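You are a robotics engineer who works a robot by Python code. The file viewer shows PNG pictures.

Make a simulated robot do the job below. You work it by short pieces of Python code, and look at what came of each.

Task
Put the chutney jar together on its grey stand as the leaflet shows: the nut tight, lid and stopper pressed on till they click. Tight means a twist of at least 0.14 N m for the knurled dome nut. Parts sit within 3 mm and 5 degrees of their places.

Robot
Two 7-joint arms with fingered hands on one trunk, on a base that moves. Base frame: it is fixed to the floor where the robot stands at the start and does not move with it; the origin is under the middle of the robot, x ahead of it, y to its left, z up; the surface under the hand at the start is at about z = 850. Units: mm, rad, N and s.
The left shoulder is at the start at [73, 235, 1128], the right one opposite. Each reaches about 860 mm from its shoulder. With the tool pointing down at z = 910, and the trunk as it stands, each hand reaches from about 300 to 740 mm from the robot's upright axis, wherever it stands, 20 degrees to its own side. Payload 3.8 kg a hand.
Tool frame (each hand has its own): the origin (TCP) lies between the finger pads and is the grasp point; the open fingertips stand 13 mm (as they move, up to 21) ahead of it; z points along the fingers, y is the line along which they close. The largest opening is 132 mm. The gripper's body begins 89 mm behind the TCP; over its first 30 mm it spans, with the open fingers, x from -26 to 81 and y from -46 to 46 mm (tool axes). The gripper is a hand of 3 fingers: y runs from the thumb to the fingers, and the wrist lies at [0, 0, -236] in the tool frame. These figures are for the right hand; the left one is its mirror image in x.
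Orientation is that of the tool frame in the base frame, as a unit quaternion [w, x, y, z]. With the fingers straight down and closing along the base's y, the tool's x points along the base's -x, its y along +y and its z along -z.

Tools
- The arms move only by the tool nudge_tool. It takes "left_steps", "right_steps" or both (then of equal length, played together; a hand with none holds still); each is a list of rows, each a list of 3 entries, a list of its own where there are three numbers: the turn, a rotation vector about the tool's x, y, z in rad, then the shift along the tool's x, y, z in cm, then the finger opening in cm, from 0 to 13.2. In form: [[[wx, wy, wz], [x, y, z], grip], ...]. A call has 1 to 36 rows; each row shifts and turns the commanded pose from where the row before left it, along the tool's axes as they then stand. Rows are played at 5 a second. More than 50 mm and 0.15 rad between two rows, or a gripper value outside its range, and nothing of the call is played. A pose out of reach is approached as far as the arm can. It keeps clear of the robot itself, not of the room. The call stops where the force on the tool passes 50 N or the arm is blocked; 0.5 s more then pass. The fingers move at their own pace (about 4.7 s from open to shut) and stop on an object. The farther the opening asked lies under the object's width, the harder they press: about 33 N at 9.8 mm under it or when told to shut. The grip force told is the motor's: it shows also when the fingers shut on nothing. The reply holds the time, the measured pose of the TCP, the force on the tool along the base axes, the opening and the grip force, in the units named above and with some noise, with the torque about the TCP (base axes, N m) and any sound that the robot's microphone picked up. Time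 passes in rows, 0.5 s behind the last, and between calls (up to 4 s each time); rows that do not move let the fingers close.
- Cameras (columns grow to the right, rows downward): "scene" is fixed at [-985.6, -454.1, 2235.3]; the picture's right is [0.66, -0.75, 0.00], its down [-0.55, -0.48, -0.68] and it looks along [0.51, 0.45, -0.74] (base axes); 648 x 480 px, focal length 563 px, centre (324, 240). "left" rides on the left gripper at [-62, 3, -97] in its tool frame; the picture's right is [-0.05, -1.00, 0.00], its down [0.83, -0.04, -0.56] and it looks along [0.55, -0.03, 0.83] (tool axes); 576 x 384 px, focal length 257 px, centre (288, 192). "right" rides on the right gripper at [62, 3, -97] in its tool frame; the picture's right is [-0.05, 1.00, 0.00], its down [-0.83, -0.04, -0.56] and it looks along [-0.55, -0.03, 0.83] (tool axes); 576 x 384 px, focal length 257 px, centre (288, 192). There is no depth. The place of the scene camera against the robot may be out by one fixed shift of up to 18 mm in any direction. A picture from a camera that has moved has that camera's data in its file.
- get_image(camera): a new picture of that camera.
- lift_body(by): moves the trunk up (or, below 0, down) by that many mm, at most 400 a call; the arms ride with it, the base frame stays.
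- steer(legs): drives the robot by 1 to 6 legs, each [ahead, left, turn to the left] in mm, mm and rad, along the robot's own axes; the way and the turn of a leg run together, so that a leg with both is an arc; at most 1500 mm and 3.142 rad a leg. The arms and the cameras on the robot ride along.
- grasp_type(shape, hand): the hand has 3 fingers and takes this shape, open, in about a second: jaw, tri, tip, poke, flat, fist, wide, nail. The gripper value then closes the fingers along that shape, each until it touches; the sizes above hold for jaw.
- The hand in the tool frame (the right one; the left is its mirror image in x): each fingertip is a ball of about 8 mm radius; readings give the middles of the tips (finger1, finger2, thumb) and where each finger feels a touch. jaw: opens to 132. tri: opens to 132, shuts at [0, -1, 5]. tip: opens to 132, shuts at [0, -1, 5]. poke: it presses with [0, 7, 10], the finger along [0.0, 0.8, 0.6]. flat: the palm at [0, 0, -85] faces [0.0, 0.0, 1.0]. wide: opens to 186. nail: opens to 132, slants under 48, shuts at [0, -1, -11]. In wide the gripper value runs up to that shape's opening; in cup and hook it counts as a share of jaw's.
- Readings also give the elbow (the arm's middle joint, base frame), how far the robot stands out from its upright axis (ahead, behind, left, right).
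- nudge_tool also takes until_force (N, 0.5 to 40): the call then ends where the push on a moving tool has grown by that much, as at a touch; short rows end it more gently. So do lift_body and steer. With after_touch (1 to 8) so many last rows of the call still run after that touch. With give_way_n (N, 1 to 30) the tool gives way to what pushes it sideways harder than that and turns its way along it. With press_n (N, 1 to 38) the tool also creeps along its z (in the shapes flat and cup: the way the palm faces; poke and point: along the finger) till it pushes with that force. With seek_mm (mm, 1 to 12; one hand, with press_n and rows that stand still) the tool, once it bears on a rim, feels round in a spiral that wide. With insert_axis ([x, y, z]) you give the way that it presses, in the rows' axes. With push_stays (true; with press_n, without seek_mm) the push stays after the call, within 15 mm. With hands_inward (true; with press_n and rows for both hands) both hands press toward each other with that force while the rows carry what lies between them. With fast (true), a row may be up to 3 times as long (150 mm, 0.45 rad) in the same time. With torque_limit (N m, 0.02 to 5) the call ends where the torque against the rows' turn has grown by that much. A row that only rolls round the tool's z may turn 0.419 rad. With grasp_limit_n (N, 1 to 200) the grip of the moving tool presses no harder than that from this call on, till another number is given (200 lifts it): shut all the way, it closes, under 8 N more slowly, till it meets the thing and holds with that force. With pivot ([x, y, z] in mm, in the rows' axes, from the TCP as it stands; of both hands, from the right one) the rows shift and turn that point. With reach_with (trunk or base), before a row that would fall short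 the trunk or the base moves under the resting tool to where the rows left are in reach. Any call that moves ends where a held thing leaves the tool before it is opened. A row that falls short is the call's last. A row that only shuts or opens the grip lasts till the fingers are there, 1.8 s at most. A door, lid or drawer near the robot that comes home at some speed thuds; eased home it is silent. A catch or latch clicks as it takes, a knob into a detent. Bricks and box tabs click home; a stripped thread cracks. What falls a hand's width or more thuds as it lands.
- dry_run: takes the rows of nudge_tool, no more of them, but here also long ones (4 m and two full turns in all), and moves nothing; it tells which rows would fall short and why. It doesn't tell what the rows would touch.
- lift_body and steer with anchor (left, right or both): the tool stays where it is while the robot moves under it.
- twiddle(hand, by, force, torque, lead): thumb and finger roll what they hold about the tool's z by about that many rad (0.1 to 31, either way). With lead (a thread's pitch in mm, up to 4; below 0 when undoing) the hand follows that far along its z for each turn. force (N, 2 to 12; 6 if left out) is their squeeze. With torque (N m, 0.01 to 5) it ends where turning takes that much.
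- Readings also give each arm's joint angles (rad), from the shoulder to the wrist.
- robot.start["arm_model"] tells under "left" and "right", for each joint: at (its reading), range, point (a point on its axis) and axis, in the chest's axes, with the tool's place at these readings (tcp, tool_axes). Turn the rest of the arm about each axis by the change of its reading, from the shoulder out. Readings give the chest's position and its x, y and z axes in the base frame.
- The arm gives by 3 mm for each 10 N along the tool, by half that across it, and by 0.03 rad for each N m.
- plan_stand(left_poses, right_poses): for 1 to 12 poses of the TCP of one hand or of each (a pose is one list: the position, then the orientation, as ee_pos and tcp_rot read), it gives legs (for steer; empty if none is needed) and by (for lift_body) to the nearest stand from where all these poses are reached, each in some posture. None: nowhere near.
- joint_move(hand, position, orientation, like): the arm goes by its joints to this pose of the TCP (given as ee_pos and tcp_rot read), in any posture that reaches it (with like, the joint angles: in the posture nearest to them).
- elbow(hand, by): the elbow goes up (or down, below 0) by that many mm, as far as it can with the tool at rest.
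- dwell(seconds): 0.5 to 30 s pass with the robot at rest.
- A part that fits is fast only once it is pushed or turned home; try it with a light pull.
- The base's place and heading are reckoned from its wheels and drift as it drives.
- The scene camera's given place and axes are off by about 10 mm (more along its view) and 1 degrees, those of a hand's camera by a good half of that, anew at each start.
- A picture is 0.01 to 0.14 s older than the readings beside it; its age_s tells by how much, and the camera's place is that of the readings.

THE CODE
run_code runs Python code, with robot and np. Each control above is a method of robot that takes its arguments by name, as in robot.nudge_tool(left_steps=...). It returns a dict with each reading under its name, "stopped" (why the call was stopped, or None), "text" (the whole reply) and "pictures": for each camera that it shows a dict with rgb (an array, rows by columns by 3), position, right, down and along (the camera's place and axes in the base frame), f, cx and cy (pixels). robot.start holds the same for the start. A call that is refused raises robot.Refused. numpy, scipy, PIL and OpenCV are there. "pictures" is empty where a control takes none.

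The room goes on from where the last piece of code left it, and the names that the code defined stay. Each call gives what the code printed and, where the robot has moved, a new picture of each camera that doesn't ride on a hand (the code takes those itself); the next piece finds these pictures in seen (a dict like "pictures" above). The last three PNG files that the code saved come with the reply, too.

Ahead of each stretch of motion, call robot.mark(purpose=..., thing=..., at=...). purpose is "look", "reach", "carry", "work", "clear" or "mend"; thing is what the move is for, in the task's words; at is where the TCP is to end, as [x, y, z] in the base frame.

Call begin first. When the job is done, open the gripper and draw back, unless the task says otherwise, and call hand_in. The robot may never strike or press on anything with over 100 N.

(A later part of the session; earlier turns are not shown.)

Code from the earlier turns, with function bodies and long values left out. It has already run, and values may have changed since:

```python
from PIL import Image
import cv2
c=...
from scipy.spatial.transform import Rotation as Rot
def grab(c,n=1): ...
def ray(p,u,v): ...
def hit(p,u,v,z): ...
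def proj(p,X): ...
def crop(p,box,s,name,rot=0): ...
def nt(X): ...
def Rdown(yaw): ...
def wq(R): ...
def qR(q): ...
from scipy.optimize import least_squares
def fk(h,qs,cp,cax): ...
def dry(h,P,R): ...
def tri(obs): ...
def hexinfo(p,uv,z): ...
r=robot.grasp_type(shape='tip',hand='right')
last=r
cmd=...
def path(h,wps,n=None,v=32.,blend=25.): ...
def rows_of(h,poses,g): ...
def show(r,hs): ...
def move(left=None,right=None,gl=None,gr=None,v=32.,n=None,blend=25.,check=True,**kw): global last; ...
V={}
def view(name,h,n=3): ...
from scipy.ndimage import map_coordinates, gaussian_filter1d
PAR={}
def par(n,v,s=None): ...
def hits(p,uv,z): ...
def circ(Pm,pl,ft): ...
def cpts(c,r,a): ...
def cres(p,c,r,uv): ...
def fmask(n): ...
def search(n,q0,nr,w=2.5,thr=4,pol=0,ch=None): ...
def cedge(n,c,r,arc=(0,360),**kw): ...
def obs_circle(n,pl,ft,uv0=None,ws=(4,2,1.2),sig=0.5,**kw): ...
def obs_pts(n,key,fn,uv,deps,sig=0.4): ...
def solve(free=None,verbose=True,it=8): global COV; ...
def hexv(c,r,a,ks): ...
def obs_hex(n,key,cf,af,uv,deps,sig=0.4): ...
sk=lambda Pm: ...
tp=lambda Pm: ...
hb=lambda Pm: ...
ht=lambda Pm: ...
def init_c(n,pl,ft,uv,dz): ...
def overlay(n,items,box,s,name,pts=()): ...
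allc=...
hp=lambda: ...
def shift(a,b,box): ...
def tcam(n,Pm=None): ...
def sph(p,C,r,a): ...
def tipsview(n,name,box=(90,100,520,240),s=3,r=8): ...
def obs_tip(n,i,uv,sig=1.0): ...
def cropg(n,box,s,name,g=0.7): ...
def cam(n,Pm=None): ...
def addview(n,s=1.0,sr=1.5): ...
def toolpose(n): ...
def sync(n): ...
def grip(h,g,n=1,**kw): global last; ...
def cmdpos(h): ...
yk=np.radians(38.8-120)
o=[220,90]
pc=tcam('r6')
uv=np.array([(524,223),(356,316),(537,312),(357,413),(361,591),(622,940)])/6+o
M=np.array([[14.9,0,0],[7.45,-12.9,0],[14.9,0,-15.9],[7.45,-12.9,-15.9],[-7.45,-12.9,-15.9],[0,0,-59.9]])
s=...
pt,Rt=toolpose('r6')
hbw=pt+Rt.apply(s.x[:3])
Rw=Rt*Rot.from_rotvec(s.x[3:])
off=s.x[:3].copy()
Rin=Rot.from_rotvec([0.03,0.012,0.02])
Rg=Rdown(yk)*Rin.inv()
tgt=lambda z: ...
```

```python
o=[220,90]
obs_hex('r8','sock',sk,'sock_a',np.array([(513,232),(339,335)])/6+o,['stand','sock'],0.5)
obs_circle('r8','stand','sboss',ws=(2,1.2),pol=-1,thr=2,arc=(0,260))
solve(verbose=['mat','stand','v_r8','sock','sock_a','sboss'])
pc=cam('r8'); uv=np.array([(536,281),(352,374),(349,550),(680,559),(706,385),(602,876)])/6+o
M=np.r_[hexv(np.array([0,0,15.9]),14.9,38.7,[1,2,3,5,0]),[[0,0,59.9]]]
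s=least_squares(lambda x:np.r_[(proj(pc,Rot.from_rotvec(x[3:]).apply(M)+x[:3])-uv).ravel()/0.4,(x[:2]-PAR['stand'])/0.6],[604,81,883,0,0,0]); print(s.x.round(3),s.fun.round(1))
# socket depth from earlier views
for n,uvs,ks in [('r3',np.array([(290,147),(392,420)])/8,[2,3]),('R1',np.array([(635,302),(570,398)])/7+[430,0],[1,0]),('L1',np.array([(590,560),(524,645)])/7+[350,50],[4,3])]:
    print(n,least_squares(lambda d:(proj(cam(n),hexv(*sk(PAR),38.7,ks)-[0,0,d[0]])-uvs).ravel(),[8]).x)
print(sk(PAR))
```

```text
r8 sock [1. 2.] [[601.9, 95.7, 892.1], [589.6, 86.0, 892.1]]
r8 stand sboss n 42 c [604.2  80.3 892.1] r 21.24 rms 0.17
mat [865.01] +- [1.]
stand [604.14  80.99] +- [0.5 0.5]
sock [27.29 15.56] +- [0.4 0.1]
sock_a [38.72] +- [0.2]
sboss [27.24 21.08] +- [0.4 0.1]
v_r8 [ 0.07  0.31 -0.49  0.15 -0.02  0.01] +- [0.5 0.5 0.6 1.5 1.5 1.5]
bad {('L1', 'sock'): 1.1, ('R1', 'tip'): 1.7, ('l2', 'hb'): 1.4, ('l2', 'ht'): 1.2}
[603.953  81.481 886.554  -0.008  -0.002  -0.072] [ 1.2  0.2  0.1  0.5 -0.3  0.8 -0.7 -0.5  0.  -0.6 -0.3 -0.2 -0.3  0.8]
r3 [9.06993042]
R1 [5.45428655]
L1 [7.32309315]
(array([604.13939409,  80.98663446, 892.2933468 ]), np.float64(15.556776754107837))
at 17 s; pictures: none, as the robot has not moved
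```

```python
def rect(n,c,z,half=30,s=10,g=0.7):
    p=cam(n); xs=np.arange(-half,half,1/s); X,Yy=np.meshgrid(c[0]+xs,c[1]-xs); uv=proj(p,np.stack([X,Yy,0*X+z],-1)).astype(np.float32)-0.5
    return cv2.remap((255*(p['rgb']/255.)**g).astype(np.uint8),uv[...,0],uv[...,1],cv2.INTER_CUBIC)
import matplotlib; matplotlib.use('Agg'); import matplotlib.pyplot as plt
fig,ax=plt.subplots(2,1,figsize=(10,9))
def samp(n,X):
    uv=proj(cam(n),X)-0.5; return map_coordinates(V[n]['rgb'].astype(float).mean(2),[uv[...,1],uv[...,0]],order=1)
c,r=sk(PAR); ds=np.arange(-4,14,0.1)
for n,k in [('r3',2),('r3',3),('R1',0),('r1',0),('L1',3),('l1',3),('r2',0)]:
    a,b=hexv(c,r,38.7,[k,k+1]); X=(a+(b-a)*np.linspace(.3,.7,9)[:,None])[None]-ds[:,None,None]*np.array([0,0,1.])
    ax[0].plot(ds,samp(n,X).mean(1),label=n+str(k))
for n in ['r3','R1','L1','r8','r6']:
    d=cam(n)['position']-c; a=np.arctan2(d[1],d[0])+np.linspace(-.2,.2,9); X=cpts(c,21.08,a)[None]-ds[:,None,None]*np.array([0,0,1.])
    ax[1].plot(ds,samp(n,X).mean(1),label=n)
for a in ax: a.legend(); a.grid()
plt.savefig('a.png'); plt.close()
cropg('r8',(250,105,370,250),8,'b.png',0.45)
```

```text
Traceback (most recent call last):
  File "code29", line 5, in <module>
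    import matplotlib; matplotlib.use('Agg'); import matplotlib.pyplot as plt
    ^^^^^^^^^^^^^^^^^
ModuleNotFoundError: No module named 'matplotlib'
at 17 s; pictures: none, as the robot has not moved
```

```python
def samp(n,X):
    uv=proj(cam(n),X)-0.5; return map_coordinates(V[n]['rgb'].astype(float).mean(2),[uv[...,1],uv[...,0]],order=1)
c,r=sk(PAR); ds=np.arange(-2,12,0.5)
print(ds)
for n,k in [('r3',2),('r3',3),('R1',0),('r1',0),('L1',3),('l1',3),('r2',0)]:
    a,b=hexv(c,r,38.7,[k,k+1]); X=(a+(b-a)*np.linspace(.3,.7,9)[:,None])[None]-ds[:,None,None]*np.array([0,0,1.])
    y=samp(n,X).mean(1); m=y<(y.min()+min(y[0],y[-1]))/2; print(n,k,ds[m][[0,-1]],y.round().astype(int))
for n in ['r3','R1','L1','r8','r6']:
    d=cam(n)['position']-c; a=np.arctan2(d[1],d[0])+np.linspace(-.2,.2,9); X=cpts(c,21.08,a)[None]-ds[:,None,None]*np.array([0,0,1.])
    y=samp(n,X).mean(1); m=y<(y.min()+min(y[0],y[-1]))/2; print(n,ds[m][[0,-1]],y.round().astype(int))
cropg('r8',(250,105,370,250),8,'b.png',0.45)
```

```text
[-2.  -1.5 -1.  -0.5  0.   0.5  1.   1.5  2.   2.5  3.   3.5  4.   4.5  5.   5.5  6.   6.5  7.   7.5  8.   8.5  9.   9.5 10.  10.5 11.  11.5]
r3 2 [0.5 8.5] [ 99 100 104  99  51  19  16  18  18  18  18  17  17  16  15  14  14  13  12  10   9  18  37  44  44  47  54  62]
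r3 3 [0.5 8. ] [102 103  97  77  50  30  21  20  22  22  22  22  22  21  20  20  19  18  17  20  30  48  63  70  70  68  67  67]
R1 0 [1. 8.] [95 94 86 75 58 41 26 19 14 12 12 13 14 14 14 14 13 14 17 22 32 43 54 62 67 68 69 68]
r1 0 [0.5 8. ] [91 88 82 69 54 38 25 16 13 12 12 13 13 13 13 13 12 13 16 23 31 42 52 61 65 67 66 66]
L1 3 [1.  7.5] [129 123 115 102  88  72  57  44  34  27  24  22  21  22  22  25  28  34  42  51  62  72  81  88  93  96  97  97]
l1 3 [1.  7.5] [124 119 111  99  85  70  56  44  34  27  23  22  21  21  22  23  27  32  39  48  59  68  77  84  89  92  93  94]
r2 0 [1.  7.5] [100  95  86  77  66  55  45  36  30  26  23  22  22  22  23  25  27  31  36  43  50  57  64  69  73  76  77  77]
r3 [0.5 8.5] [110 113 118 109  73  34  22  21  23  23  22  21  21  20  19  18  17  16  14  12  14  24  46  56  56  56  57  61]
R1 [0.5 8. ] [98 98 92 78 61 44 29 22 17 15 15 15 16 15 15 14 14 14 18 24 34 46 59 70 76 79 78 77]
L1 [1.  7.5] [127 121 113 102  89  76  62  50  40  33  28  26  24  24  26  30  35  42  50  60  70  80  90  97 103 107 109 110]
r8 [0.5 8.5] [71 72 67 58 47 36 29 25 25 26 26 27 27 27 26 25 24 23 23 27 35 46 57 65 70 71 71 70]
r6 [0.5 8. ] [83 81 77 69 57 44 34 28 27 26 26 27 27 27 27 27 27 28 30 35 46 57 68 76 79 80 80 79]
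at 17 s; pictures: b.png
```

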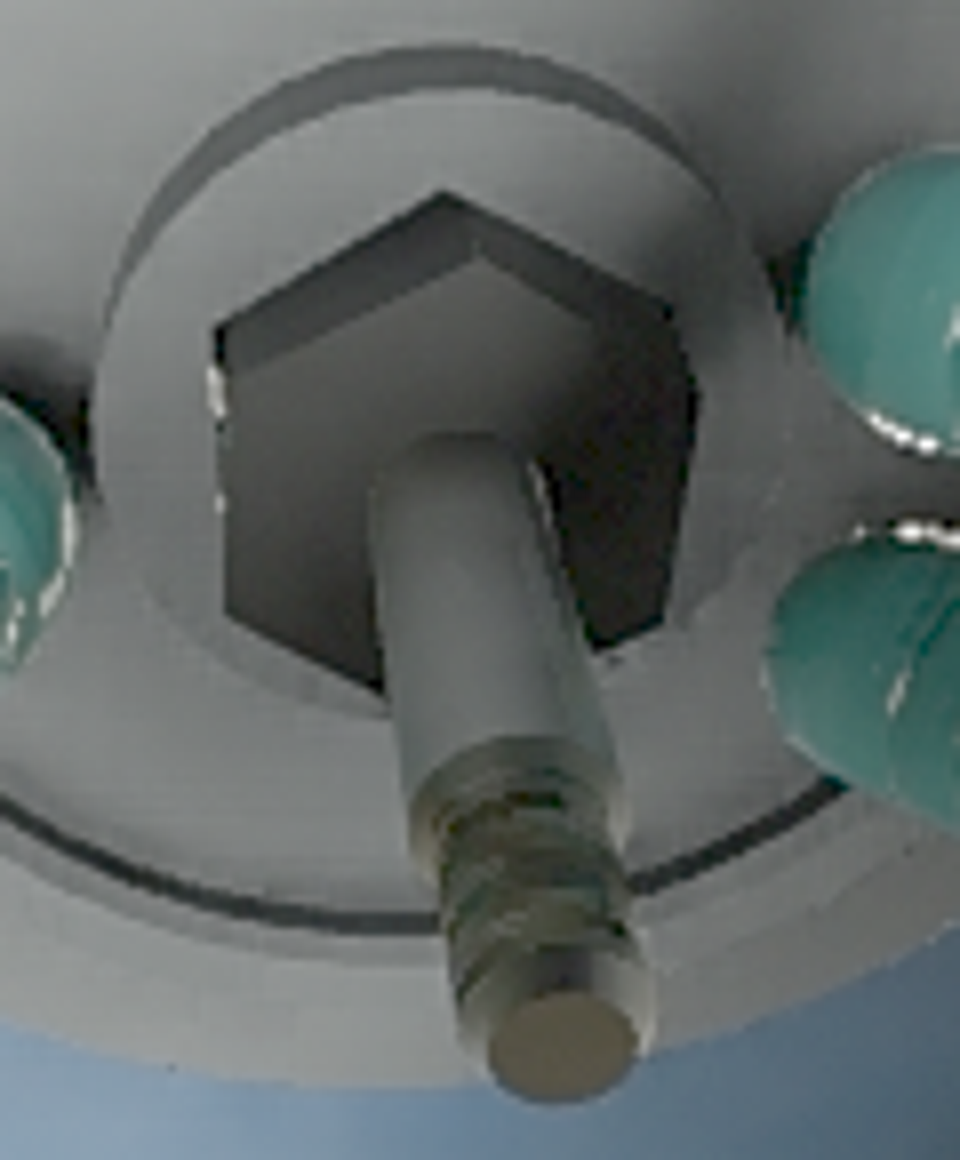

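```python
cropg('r2',(440,95,576,185),8,'a.png',0.6); cropg('r1',(516,100,576,190),10,'b.png',0.6); crop(V['r2'],(290,225,470,384),7,'c.png',180)
```

```text
at 17 s; pictures: a.png, b.png, c.png
```

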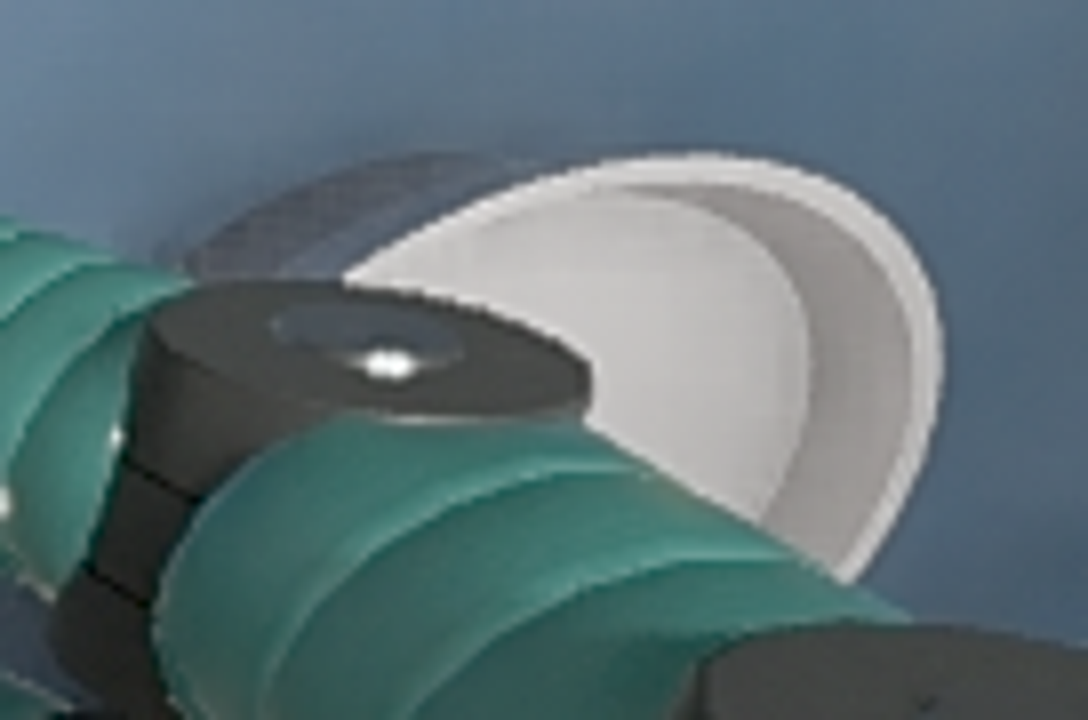

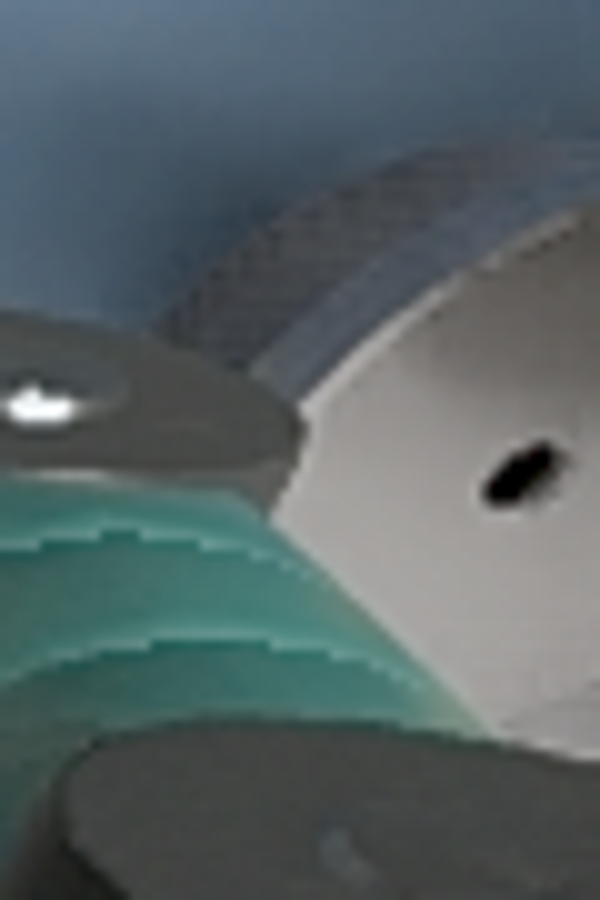

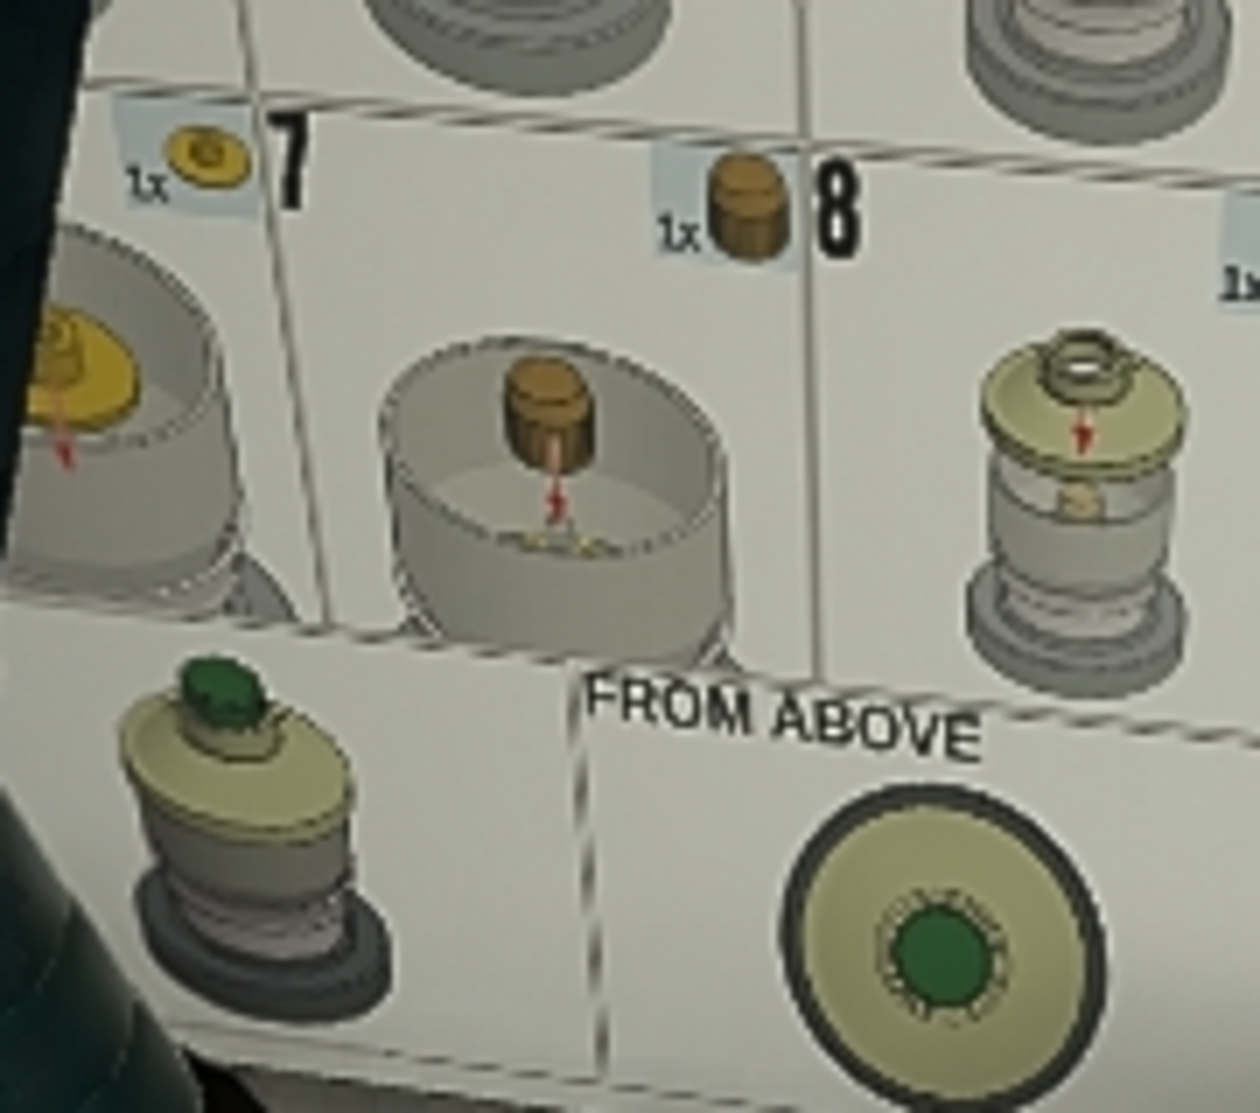

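```python
X=hits(cam('r2'),np.array([(200,250),(290,185),(400,155)])/8+[440,95],PAR['mat'][0]); print(np.linalg.norm(X[:,:2]-PAR['white'],axis=1))
for z in [20,23,26]:
    X=hits(cam('r1'),np.array([(250,372),(370,255)])/10+[516,100],PAR['mat'][0]+z); X2=hits(cam('r2'),np.array([(300,265),(420,195)])/8+[440,95],PAR['mat'][0]+z); print(z,np.linalg.norm(X[:,:2]-PAR['white'],axis=1),np.linalg.norm(X2[:,:2]-PAR['white'],axis=1))
print(PAR['white'],PAR['bowl'],cmdpos('left'),cmdpos('right'))
cmd['right']['p']=cmdpos('right'); cmd['right']['R']=qR(last['right_tcp_rot']); cmd['left']['p']=cmdpos('left')
n=15
robot.mark(purpose="reach",thing="white base",at=[740.5,223.5,886])
move(right=[([603,80,990],None),([631,-135,1000],Rdown(-0.7))],left=[([740.5,223.5,975],Rdown(-0.3)),([740.5,223.5,945],None)],gr=[4,4.5,5,5.5]+[13.2]*11,n=15)
view('r9','right'); addview('r9'); view('l4','left'); addview('l4')
PAR['spin2']=np.array([604.1,81,884.3]); allc=[('stand','sboss'),('white','wrim'),('white','whole'),('yel','yrim'),('green','gtop'),('bowl','brim'),('bowl','bhole'),('red','rtop'),('spin2','tip')]
overlay('l4',allc,(0,0,576,384),2,'a.png'); overlay('r9',allc,(0,0,576,384),2,'b.png')
```

```text
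[42.99850619 44.54302971 43.55335358]
20 [45.71023659 47.90867476] [46.0278086  47.36753776]
23 [49.02504306 50.97795471] [48.35894409 49.2475337 ]
26 [52.34028374 54.07801771] [50.70619394 51.18861906]
[740.52915537 223.32516565] [ 631.38311571 -134.5708673 ] [ 736.41384158  284.7336179  1049.5       ] [602.28712474  80.60347726 905.96238858]
t 20.8 stopped None
  left pos [741.4, 224.7, 946.7] cmd [740.5 223.5 945. ] rot [-0.003, 0.149, 0.989, 0.001] F [0.6, 0.7, 0.6] T [0.0, -0.01, -0.02] w 131.8 gf 0.0
    tips [[-12.1, 73.9, 5.0], [12.2, 74.5, 4.9], [-0.3, -75.1, 4.6]] elbow [501.5, 397.7, 1159.9] t=553 q [1.847, 1.03, -1.239, 1.332, -1.482, 1.644, -1.15]
  right pos [632.5, -135.5, 1000.1] cmd [ 631. -135. 1000.] rot [0.001, 0.34, 0.94, 0.0] F [-0.2, 0.5, -0.8] T [-0.01, 0.01, -0.03] w 131.6 gf 0.0
    tips [[11.9, 73.9, 4.5], [-11.5, 74.5, 5.6], [0.2, -74.9, 4.0]] elbow [485.4, -396.0, 1230.2] t=-190 q [2.115, 1.094, -1.414, 1.784, 1.878, -1.566, 0.271]
  > left joints allow a turn about the tool's z of: [1.745, -4.189]
  > right joints allow a turn about the tool's z of: [2.793, -3.316]
r9 cam [ 586.3  -93.  1097.4] mount [ 62.5   3.2 -97.4]
l4 cam [ 801.6  211.3 1044. ] mount [-60.9   5.  -97.7]
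at 21 s; pictures: scene, a.png, b.png
```

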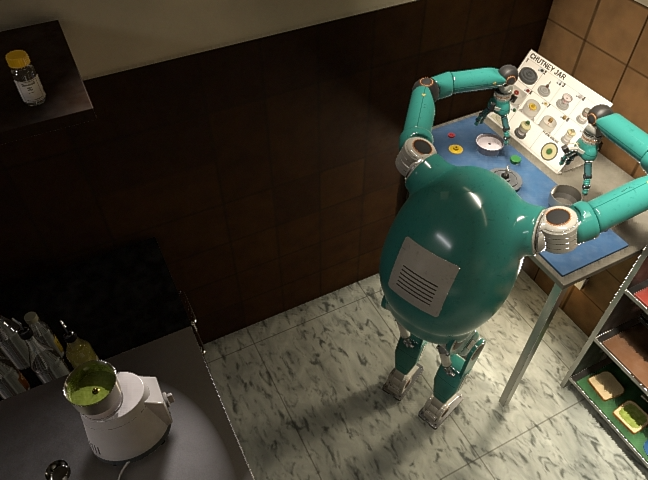

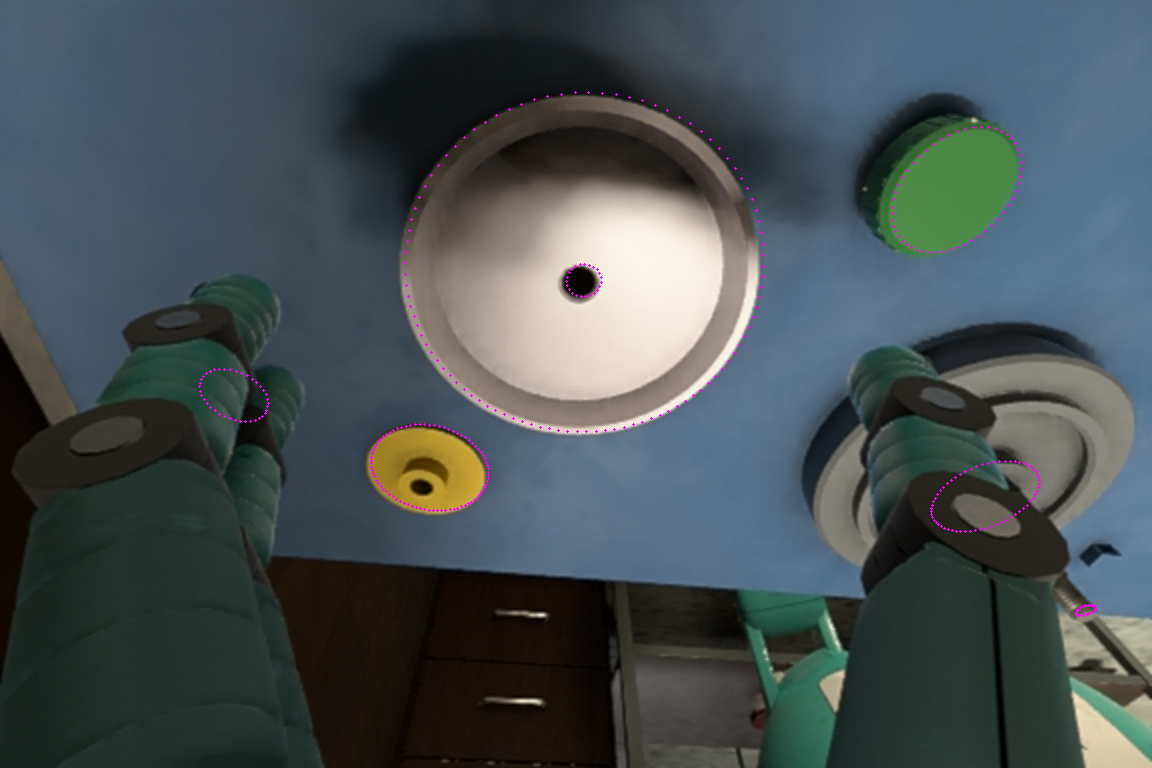

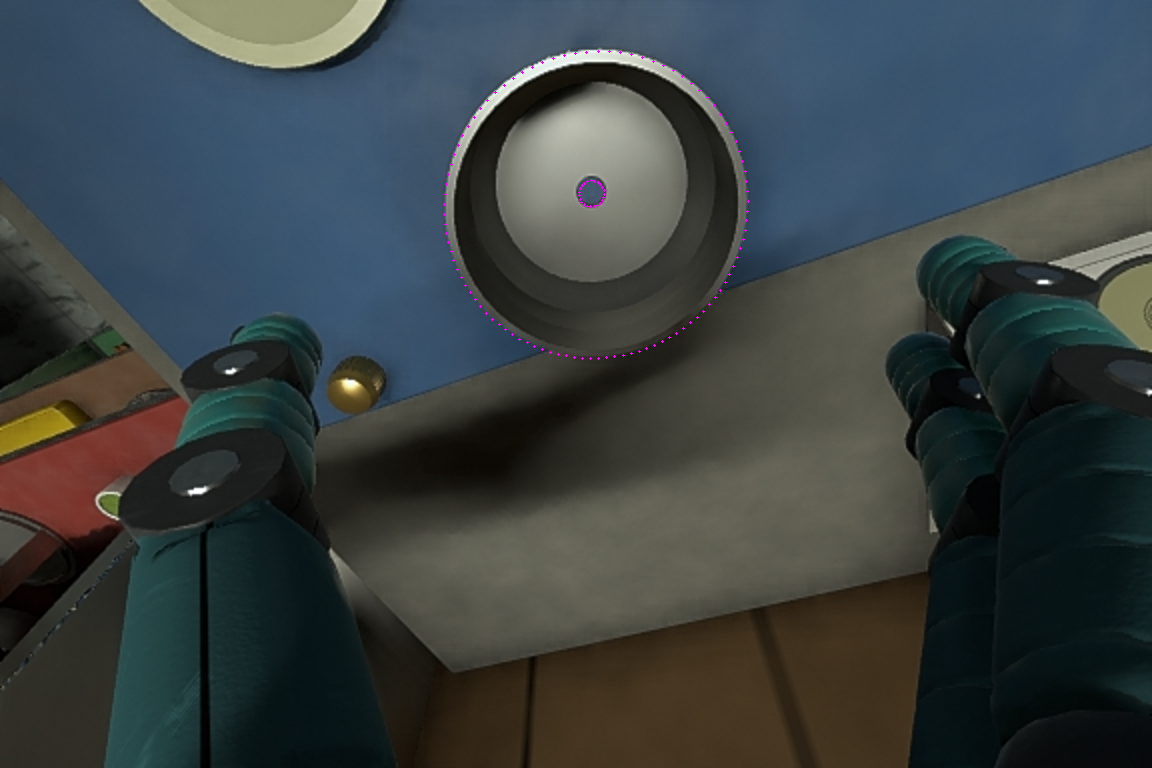

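```python
obs_circle('l4','white','wrim',pol=-1,thr=10); obs_circle('l4','white','wfloor',pol=-1,ws=(3,2,1.2),arc=(60,270)); obs_circle('l4','yel','yrim',pol=-1,ch=[1,0,0]); obs_circle('r9','bowl','brim',pol=-1,ch=[1,0,0],thr=6,ws=(2,1.2))
par('brimi',[53,49.5]); par('bfloor',[2,42]); par('bstep',[25,49.5])
obs_circle('r9','bowl','brimi',pol=1,thr=4,ws=(2,1.2)); obs_circle('r9','bowl','bfloor',pol=-1,thr=4); obs_circle('r9','bowl','bhole',pol=1,ch=[1,0,0],ws=(2,1.2))
for n in ['r1','r2']: obs_circle(n,'bowl','brimi',pol=1,thr=4,ws=(2,1.2)); obs_circle(n,'bowl','bhole',pol=1,ch=[1,0,0],ws=(2,1.2))
obs_circle('r1','bowl','bfloor',pol=-1,thr=4)
obs_pts('l4','yelc',lambda Pm:circ(Pm,'yel','yhole')[0][None],(211,243.7),['yel','yhole','mat'],0.5)
solve(verbose=[k for k in PAR if not k.startswith('v_')]+['v_l4','v_r9'])
overlay('l4',allc,(500,260,576,330),12,'a.png')
for n,pts in [('r9',[(1040,279),(1135,378),(234,364),(205,470)]),('r2',[(976,281),(1134,385),(310,363),(160,491)]),('r3',[(863,271),(1060,362),(406,353),(229,464)]),('r6',[(799,271),(988,352),(467,349),(289,447)])]:
    p=tcam(n); out=[]
    for (u,v),x in zip(pts,[22,24,10,12]):
        d=ray(p,u/2,v/2); out.append((p['position']+d*(x-p['position'][0])/d[0]).round(1).tolist())
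    print(n,V[n]['tips'][[0,2]].tolist(),out)
```

```text
l4 white wrim n 86 c [740.  225.  901.1] r 53.70 rms 0.11
l4 white wfloor n 81 c [740.1 225.  891.4] r 45.54 rms 0.12
l4 yel yrim n 64 c [654.  320.9 865. ] r 27.74 rms 0.11
r9 bowl brim n 85 c [ 630.7 -134.2  917.8] r 52.51 rms 0.16
r9 bowl brimi n 75 c [ 630.8 -134.2  918. ] r 49.41 rms 0.13
r9 bowl bfloor n 79 c [ 630.6 -134.1  867. ] r 41.35 rms 0.13
r9 bowl bhole n 19 c [ 630.6 -134.2  866.4] r 6.57 rms 0.10
r1 bowl brimi n 90 c [ 631.6 -134.6  918. ] r 49.63 rms 0.12
r1 bowl bhole n 14 c [ 631.5 -134.7  866.4] r 6.54 rms 0.10
r2 bowl brimi n 56 c [ 631.6 -135.1  918. ] r 49.98 rms 0.18
r2 bowl bhole n 14 c [ 631.1 -134.8  866.4] r 6.37 rms 0.21
r1 bowl bfloor n 78 c [ 631.4 -134.8  867. ] r 41.70 rms 0.16
cam_left [ 0.0082  0.0083  0.004  -0.7267  0.0076 -2.7564] +- [0.002  0.0022 0.002  0.6043 0.5585 0.8334]
cam_right [ 0.0057  0.0028 -0.0037 -7.8753  6.5109  1.9383] +- [0.0016 0.0015 0.0018 0.3032 0.4215 0.7917]
mat [864.87] +- [1.]
stand [604.06  81.27] +- [0.4 0.4]
sock [27.46 15.55] +- [0.4 0.1]
sock_a [38.69] +- [0.2]
spin [734.05  52.2 ] +- [0.4 0.4]
hexb [-0.  14.9] +- [0.  0.1]
hext [15.95] +- [0.2]
spin_a [41.4] +- [0.2]
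tip [59.95  3.  ] +- [ 0.4 50. ]
yel [655.66 318.24] +- [0.7 0.7]
yhole [9.93 4.5 ] +- [ 0.8 50. ]
white [740.43 223.57] +- [0.5 0.5]
whole [25.73  5.5 ] +- [ 0.9 50. ]
bowl [ 631.15 -134.41] +- [0.6 0.5]
bhole [0.84 6.56] +- [0.6 0.1]
srim [21.14 64.1 ] +- [50. 50.]
sring [20.29 44.03] +- [50. 50.]
sboss [27.42 21.07] +- [0.4 0. ]
wrim [36.47 53.38] +- [0.4 0.1]
wrimi [36.51 49.93] +- [0.5 0.1]
wfloor [26.65 45.3 ] +- [0.4 0.1]
yrim [ 1.15 27.4 ] +- [0.5 0.1]
brim [52.72 52.81] +- [0.6 0.1]
green [737.56 107.76] +- [0.5 0.4]
gtop [19.63 18.31] +- [0.3 0.1]
red [717.76 379.01] +- [0.8 0.8]
rtop [ 4.04 13.33] +- [0.7 0.1]
tipr [8.14] +- [0.3]
spin2 [604.14  81.05 882.3 ] +- [50. 50. 50.]
v_r9 [ 0.22 -0.25  0.9   0.14 -0.21 -0.  ] +- [0.5 0.5 0.4 1.2 1.2 1.5]
v_l4 [ 0.02 -1.06 -0.51 -1.35 -0.61  0.42] +- [0.5 0.5 0.5 1.3 1.3 1. ]
brimi [53.18 49.65] +- [0.6 0.1]
bfloor [ 0.73 41.78] +- [0.7 0.1]
bstep [25.  49.5] +- [50. 50.]
bad {('L1', 'sock'): 1.1, ('R1', 'tip'): 1.8, ('l2', 'hb'): 1.4, ('l2', 'ht'): 1.2, ('r2', 'ht'): 1.0, ('r3', 'tip'): 1.1}
r9 [[11.9, 73.9, 4.5], [0.2, -74.9, 4.0]] [[22.0, 65.6, -23.1], [24.0, 52.0, -53.7], [10.0, -70.0, -18.2], [12.0, -55.6, -49.2]]
r2 [[11.6, 52.8, 6.2], [0.7, -54.7, 5.1]] [[22.0, 56.0, -22.8], [24.0, 50.8, -54.9], [10.0, -55.6, -19.0], [12.0, -59.1, -52.9]]
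r3 [[12.1, 29.6, 4.8], [-0.2, -30.5, 4.1]] [[22.0, 41.3, -16.7], [24.0, 47.1, -50.1], [10.0, -38.6, -16.8], [12.0, -52.9, -48.2]]
r6 [[12.1, 17.3, 5.0], [0.4, -16.3, 2.5]] [[22.0, 31.2, -15.5], [24.0, 41.0, -47.3], [10.0, -27.4, -16.2], [12.0, -46.4, -45.2]]
at 21 s; pictures: a.png
```

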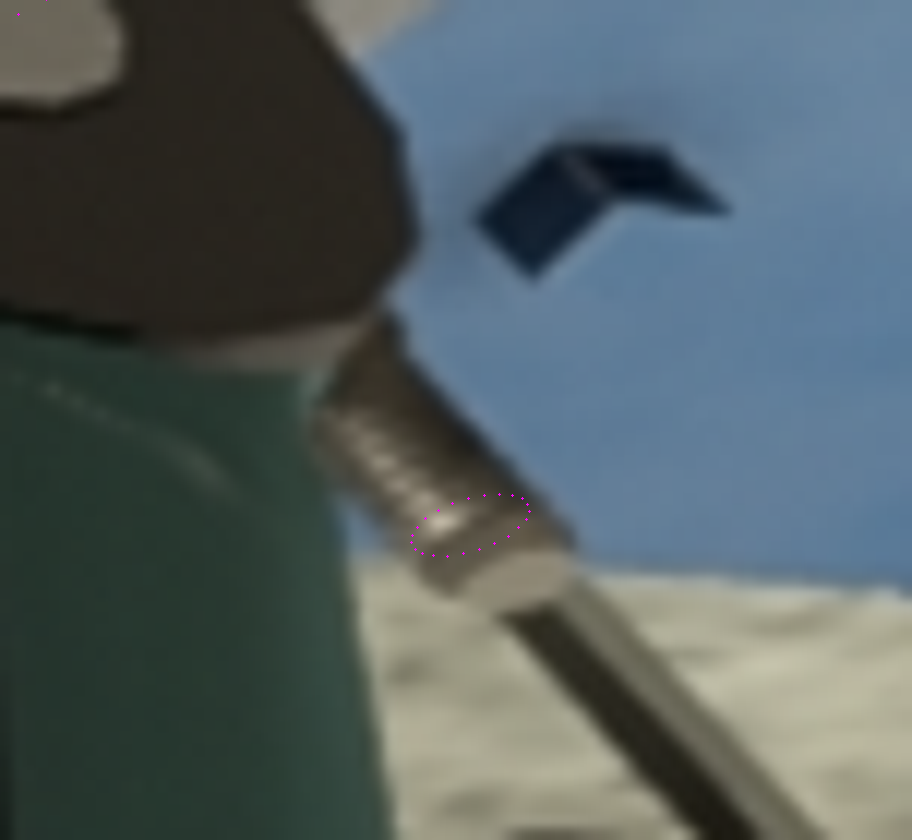

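```python
tp2=lambda Pm:circ(Pm,'spin2','tip')[0][None]
obs_pts('l4','tip2',tp2,np.array((517,579))/12+[500,260],['spin2','tip'],0.3)
obs_pts('r8','tip2',tp2,np.array((563,1046))/8+[250,105],['spin2','tip'],0.4)
obs_circle('l4','green','gtop',pol=-1,ch=[0,1,-0.5],ws=(2,1.2),arc=(20,140))
solve(verbose=['spin2','mat','sock','stand','v_l4'])
par('sring',[23.4,44.6]); par('sringo',[23.4,49.6]); par('sbot',[0,65])
overlay('l4',allc+[('stand','sring'),('stand','sringo'),('stand','sbot')],(390,150,576,330),6,'a.png')
```

```text
l4 green gtop n 26 c [737.8 107.4 884.5] r 18.18 rms 0.08
mat [864.95] +- [0.9]
stand [604.06  81.27] +- [0.4 0.4]
sock [27.41 15.55] +- [0.4 0.1]
spin2 [604.07  81.25 885.57] +- [0.4 0.5 1. ]
v_l4 [-0.06 -1.18 -0.58 -0.65 -0.34  0.15] +- [0.5 0.5 0.5 1.2 1.3 1. ]
bad {('L1', 'sock'): 1.1, ('R1', 'tip'): 1.8, ('l2', 'hb'): 1.4, ('l2', 'ht'): 1.2, ('r3', 'tip'): 1.1}
at 21 s; pictures: a.png
```

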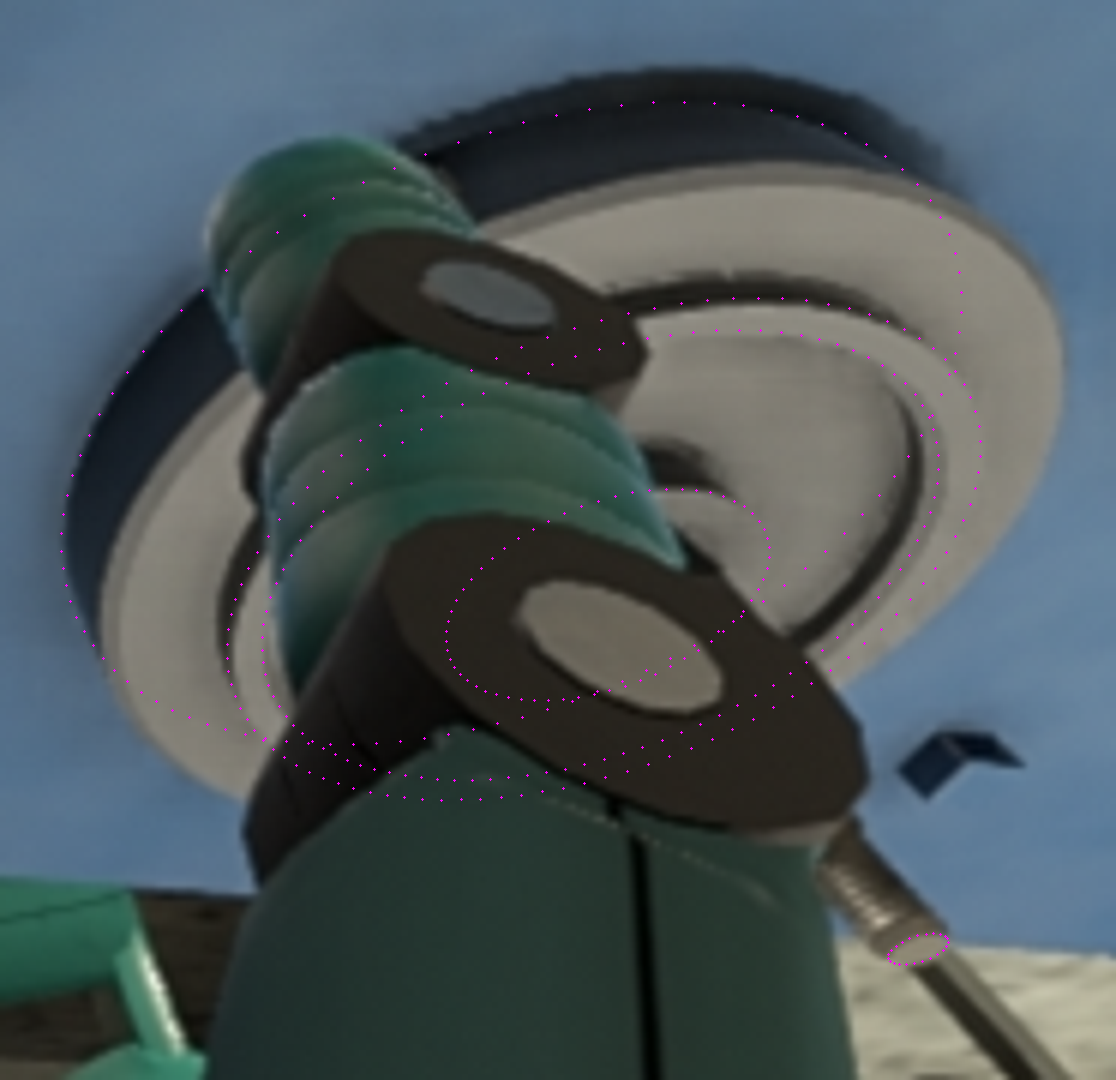

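```python
print(cmdpos('left')); sync('l4'); cmd['left']['p']=(cmd['left']['p']+cmdpos('left'))/2
move(left=[([740.4,224.0,897],None)],n=4,gl=12.2,grasp_limit_n=14)
grip('left',0,n=2)
view('l5','left'); addview('l5')
overlay('l5',allc,(0,0,576,384),2,'a.png')
```

```text
[740.38243385 223.67764646 945.16666667]
sync l4 [740.9 225.6 946.7] was [740.5 223.5 945. ] drot [0.0015 0.005  0.002 ]
t 22.1 stopped None
  left pos [740.0, 224.0, 894.9] cmd [740.4 224.  897. ] rot [-0.003, 0.149, 0.989, 0.001] F [-0.9, 0.5, -0.2] T [0.0, 0.01, 0.0] w 123.0 gf 0.0
    tips [[-12.3, 65.9, 7.6], [12.3, 66.9, 7.0], [-0.4, -64.4, 6.3]] elbow [498.5, 399.3, 1133.1] t=554 q [1.765, 1.016, -1.258, 1.353, -1.527, 1.557, -1.141]
  > left joints allow a turn about the tool's z of: [1.745, -4.189]
t 24.1 stopped None
  left pos [740.0, 224.0, 894.8] cmd [740.4 224.  897. ] rot [-0.003, 0.149, 0.989, 0.001] F [0.2, 0.3, 0.2] T [0.03, 0.03, -0.02] w 93.2 gf 14.2
    tips [[-11.5, 53.8, 4.4], [12.3, 53.4, 4.8], [0.4, -56.9, 4.6]] elbow [498.5, 399.3, 1133.1] t=554 q [1.765, 1.016, -1.258, 1.353, -1.527, 1.557, -1.14]
  > left_mean force: [-0.03, 0.02, 0.17]
  > left_touch: [[-11.0, 49.1, 1.2], [10.0, 49.7, 1.3], [-0.3, -51.8, -6.0]]
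  > right_mean force: [-0.07, 0.13, -0.03]
  > left joints allow a turn about the tool's z of: [1.745, -4.189]
l5 cam [800.9 208.7 992.6] mount [-62.1   3.4 -98.2]
at 24 s; pictures: scene, a.png
```

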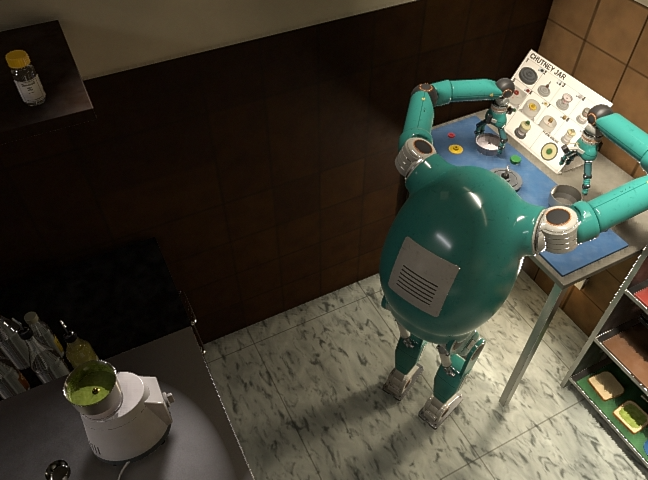

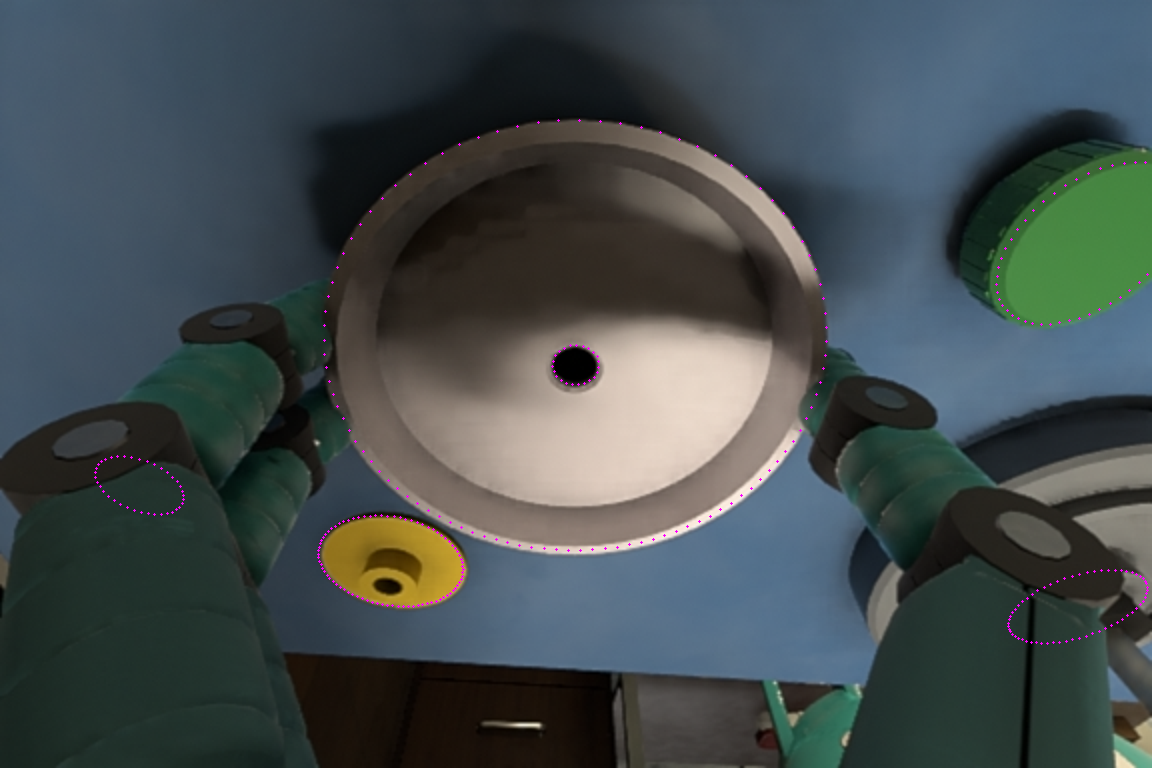

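```python
robot.mark(purpose="carry",thing="white base",at=[604,81.5,915])
move(left=[([735,218,975],None),([680,160,998],None),([604.2,81.6,996],Rdown(-0.5)),([604.2,81.6,985],None)],v=28,blend=18)
view('l6','left'); addview('l6'); print(cmdpos('left'))
overlay('l6',allc+[('stand','sring'),('stand','sringo'),('stand','sbot')],(0,0,576,384),2,'a.png')
```

```text
t 27.0 stopped None
  left pos [604.9, 82.1, 983.5] cmd [604.2  81.6 985. ] rot [-0.002, 0.245, 0.969, 0.0] F [-0.2, 0.2, 0.0] T [0.01, 0.01, 0.01] w 92.1 gf 14.4
    tips [[-11.5, 53.8, 4.4], [12.3, 53.4, 4.8], [0.4, -56.9, 4.6]] elbow [512.8, 363.9, 1182.1] t=526 q [1.955, 0.937, -1.185, 1.84, -1.374, 1.676, -0.709]
  > left_touch: [[-9.6, 48.8, 1.4], [9.3, 50.2, 0.3], [0.0, -52.5, -6.0]]
  > left joints allow a turn about the tool's z of: [2.269, -3.84]
l6 cam [ 660.4   54.5 1080.5] mount [-61.6   2.  -97.2]
[604.64599816  80.76076216 984.26666667]
at 27 s; pictures: scene, a.png
```

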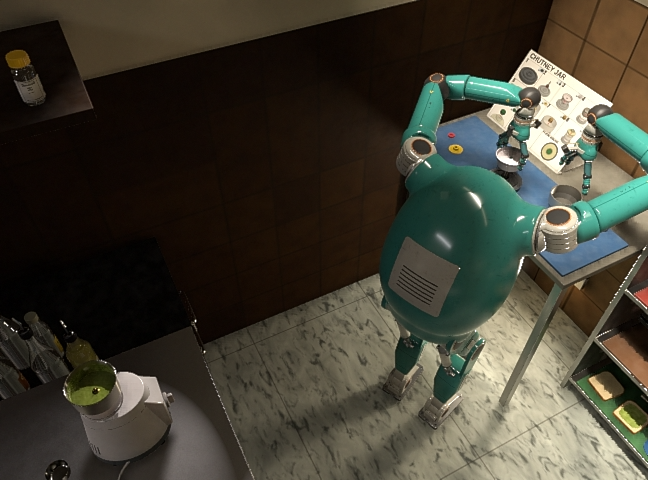

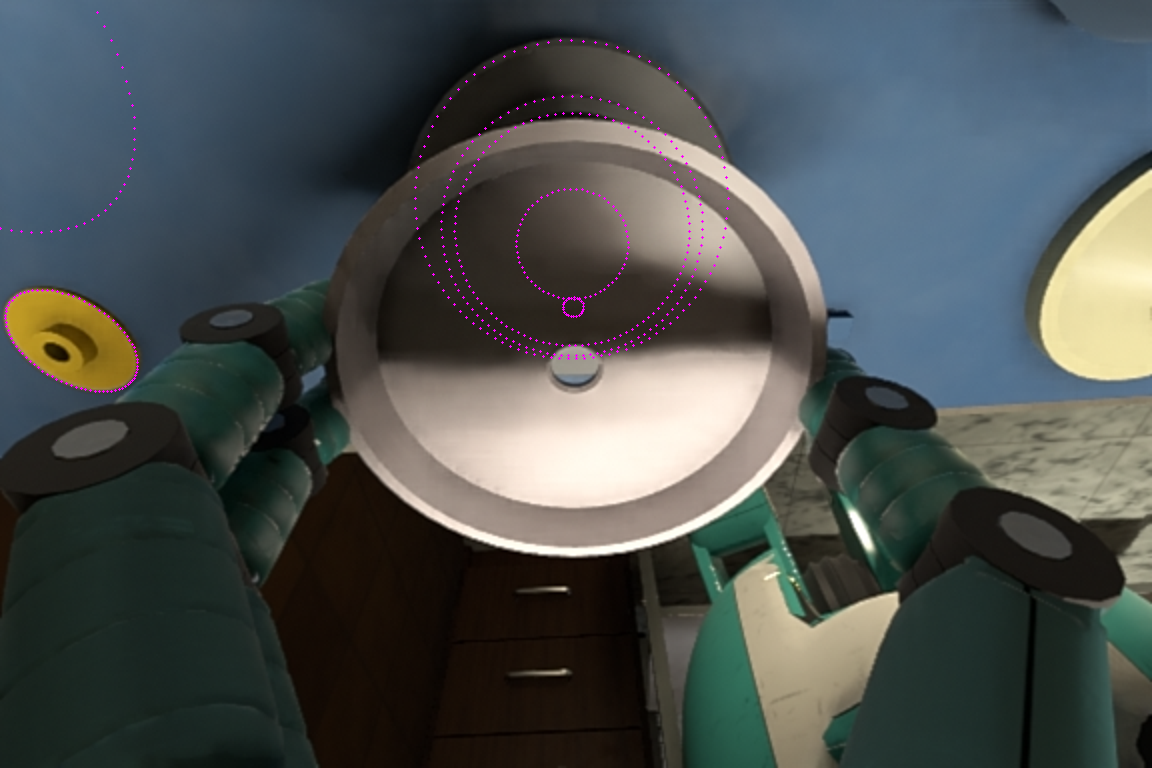

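```python
def fitpart(n,x0,circs,tool=True,ws=(5,3,1.5,1.2),prior=(5,5,5,0.1,0.1),draw=None,box=(0,0,576,384),sc=2):
    """x: origin xyz, tilt x,y ; circs: (height, r, search kwargs). tool frame: height runs along -z"""
    p=tcam(n) if tool else cam(n); x0=np.array(x0,float); x=x0.copy(); sg=-1 if tool else 1
    def P(x,h,r,a): return proj(p,Rot.from_rotvec([x[3],x[4],0]).apply(cpts(np.array([0,0,sg*h]),r,a))+x[:3])
    for w in ws:
        D=[]
        for h,r,kw in circs:
            kw=dict(kw); arcs=kw.pop('arcs',[(0,360)]); a=np.radians(np.concatenate([np.arange(*ar,np.clip(120/r,4,12)) for ar in arcs]))
            q0=P(x,h,r,a); t=P(x,h,r,a+1e-3)-q0; nr=np.stack([t[:,1],-t[:,0]],1); nr/=np.linalg.norm(nr,axis=1)[:,None]; nr*=np.sign(((P(x,h,r*1.01,a)-q0)*nr).sum(1))[:,None]
            e=search(n,q0,nr,w=w,**kw); m=~np.isnan(e[:,0]); D.append((h,r,a[m],e[m],nr[m]))
        f=lambda x:np.concatenate([((P(x,h,r,a)-e)*nr).sum(1)/0.5 for h,r,a,e,nr in D if len(a)]+[(x-x0)/np.array(prior)])
        s=least_squares(f,x,loss='soft_l1',f_scale=1.0); x=s.x
    sd=np.sqrt(np.diag(np.linalg.inv(s.jac.T@s.jac)))
    print('fit',n,x[:3].round(2),'tilt deg',np.degrees(x[3:]).round(1),'sd',sd.round(2),[(len(a),round(float(np.median(((e-P(x,h,r,a))*nr).sum(1))),2)) for h,r,a,e,nr in D if len(a)])
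    if draw:
        im=Image.fromarray((255*(p['rgb']/255.)**0.7).astype(np.uint8)).crop(box); im=np.array(im.resize((im.width*sc,im.height*sc),Image.BICUBIC))
        for h,r,kw in circs:
            for u in (P(x,h,r,np.linspace(0,6.283,int(np.clip(r*3,20,90))))-box[:2])*sc: cv2.circle(im,(int(u[0]),int(u[1])),1,(255,0,255),-1)
        Image.fromarray(im).save(draw)
    return x
WC=[(36.5,53.4,dict(pol=-1,ch=[1,0,0],thr=6)),(36.5,49.9,dict(pol=1,thr=3)),(26.6,45.3,dict(thr=3)),(26.6,6.5,dict(pol=1,thr=6))]
xw=fitpart('l6',[0,0,31,0,0],WC,draw='a.png')
obs_circle('l6','yel','yrim',pol=-1,ch=[1,0,0],ws=(2,1.2))
par('srim',[17.5,65]); obs_circle('r2','stand','srim',pol=-1,ch=[1,0,-1],ws=(2,1.2),arc=(-20,160)); obs_circle('r6','stand','srim',pol=-1,ch=[1,0,-1],ws=(2,1.2),arc=(0,200)); obs_circle('l6','stand','srim',pol=-1,ch=[1,0,-1],ws=(2,1.2),thr=2,arc=(-100,45))
solve(verbose=['spin2','mat','stand','v_l6','srim'])
pt,Rt=toolpose('l6'); print(pt, 'hole',pt+Rt.apply(xw[:3]+Rot.from_rotvec([*xw[3:],0]).apply([0,0,-26.6])))
```

```text
fit l6 [-0.09 -0.28 29.77] tilt deg [0.  0.6] sd [0.07 0.03 0.07 0.   0.  ] [(62, 0.04), (65, 0.17), (88, -0.07), (15, 0.04)]
l6 yel yrim n 67 c [656.3 318.1 866.3] r 27.37 rms 0.12
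r2 stand srim n 68 c [603.8  81.  882.4] r 64.83 rms 0.10
r6 stand srim n 70 c [604.   81.7 882.4] r 64.49 rms 0.17
l6 stand srim n 74 c [605.4  81.1 882.4] r 64.46 rms 0.25
mat [864.93] +- [0.9]
stand [604.15  81.22] +- [0.4 0.4]
srim [16.34 65.02] +- [0.4 0.2]
spin2 [604.15  81.25 885.55] +- [0.4 0.5 1. ]
v_l6 [-0.63 -0.02  0.33 -0.6   0.22 -0.69] +- [0.5 0.5 0.6 1.2 1.4 0.9]
bad {('L1', 'sock'): 1.1, ('R1', 'tip'): 1.8, ('l2', 'hb'): 1.4, ('l2', 'ht'): 1.2, ('r3', 'tip'): 1.1}
[603.49740284  81.32004701 984.01064611] hole [603.67843517  80.91962079 980.83515499]
at 27 s; pictures: a.png
```

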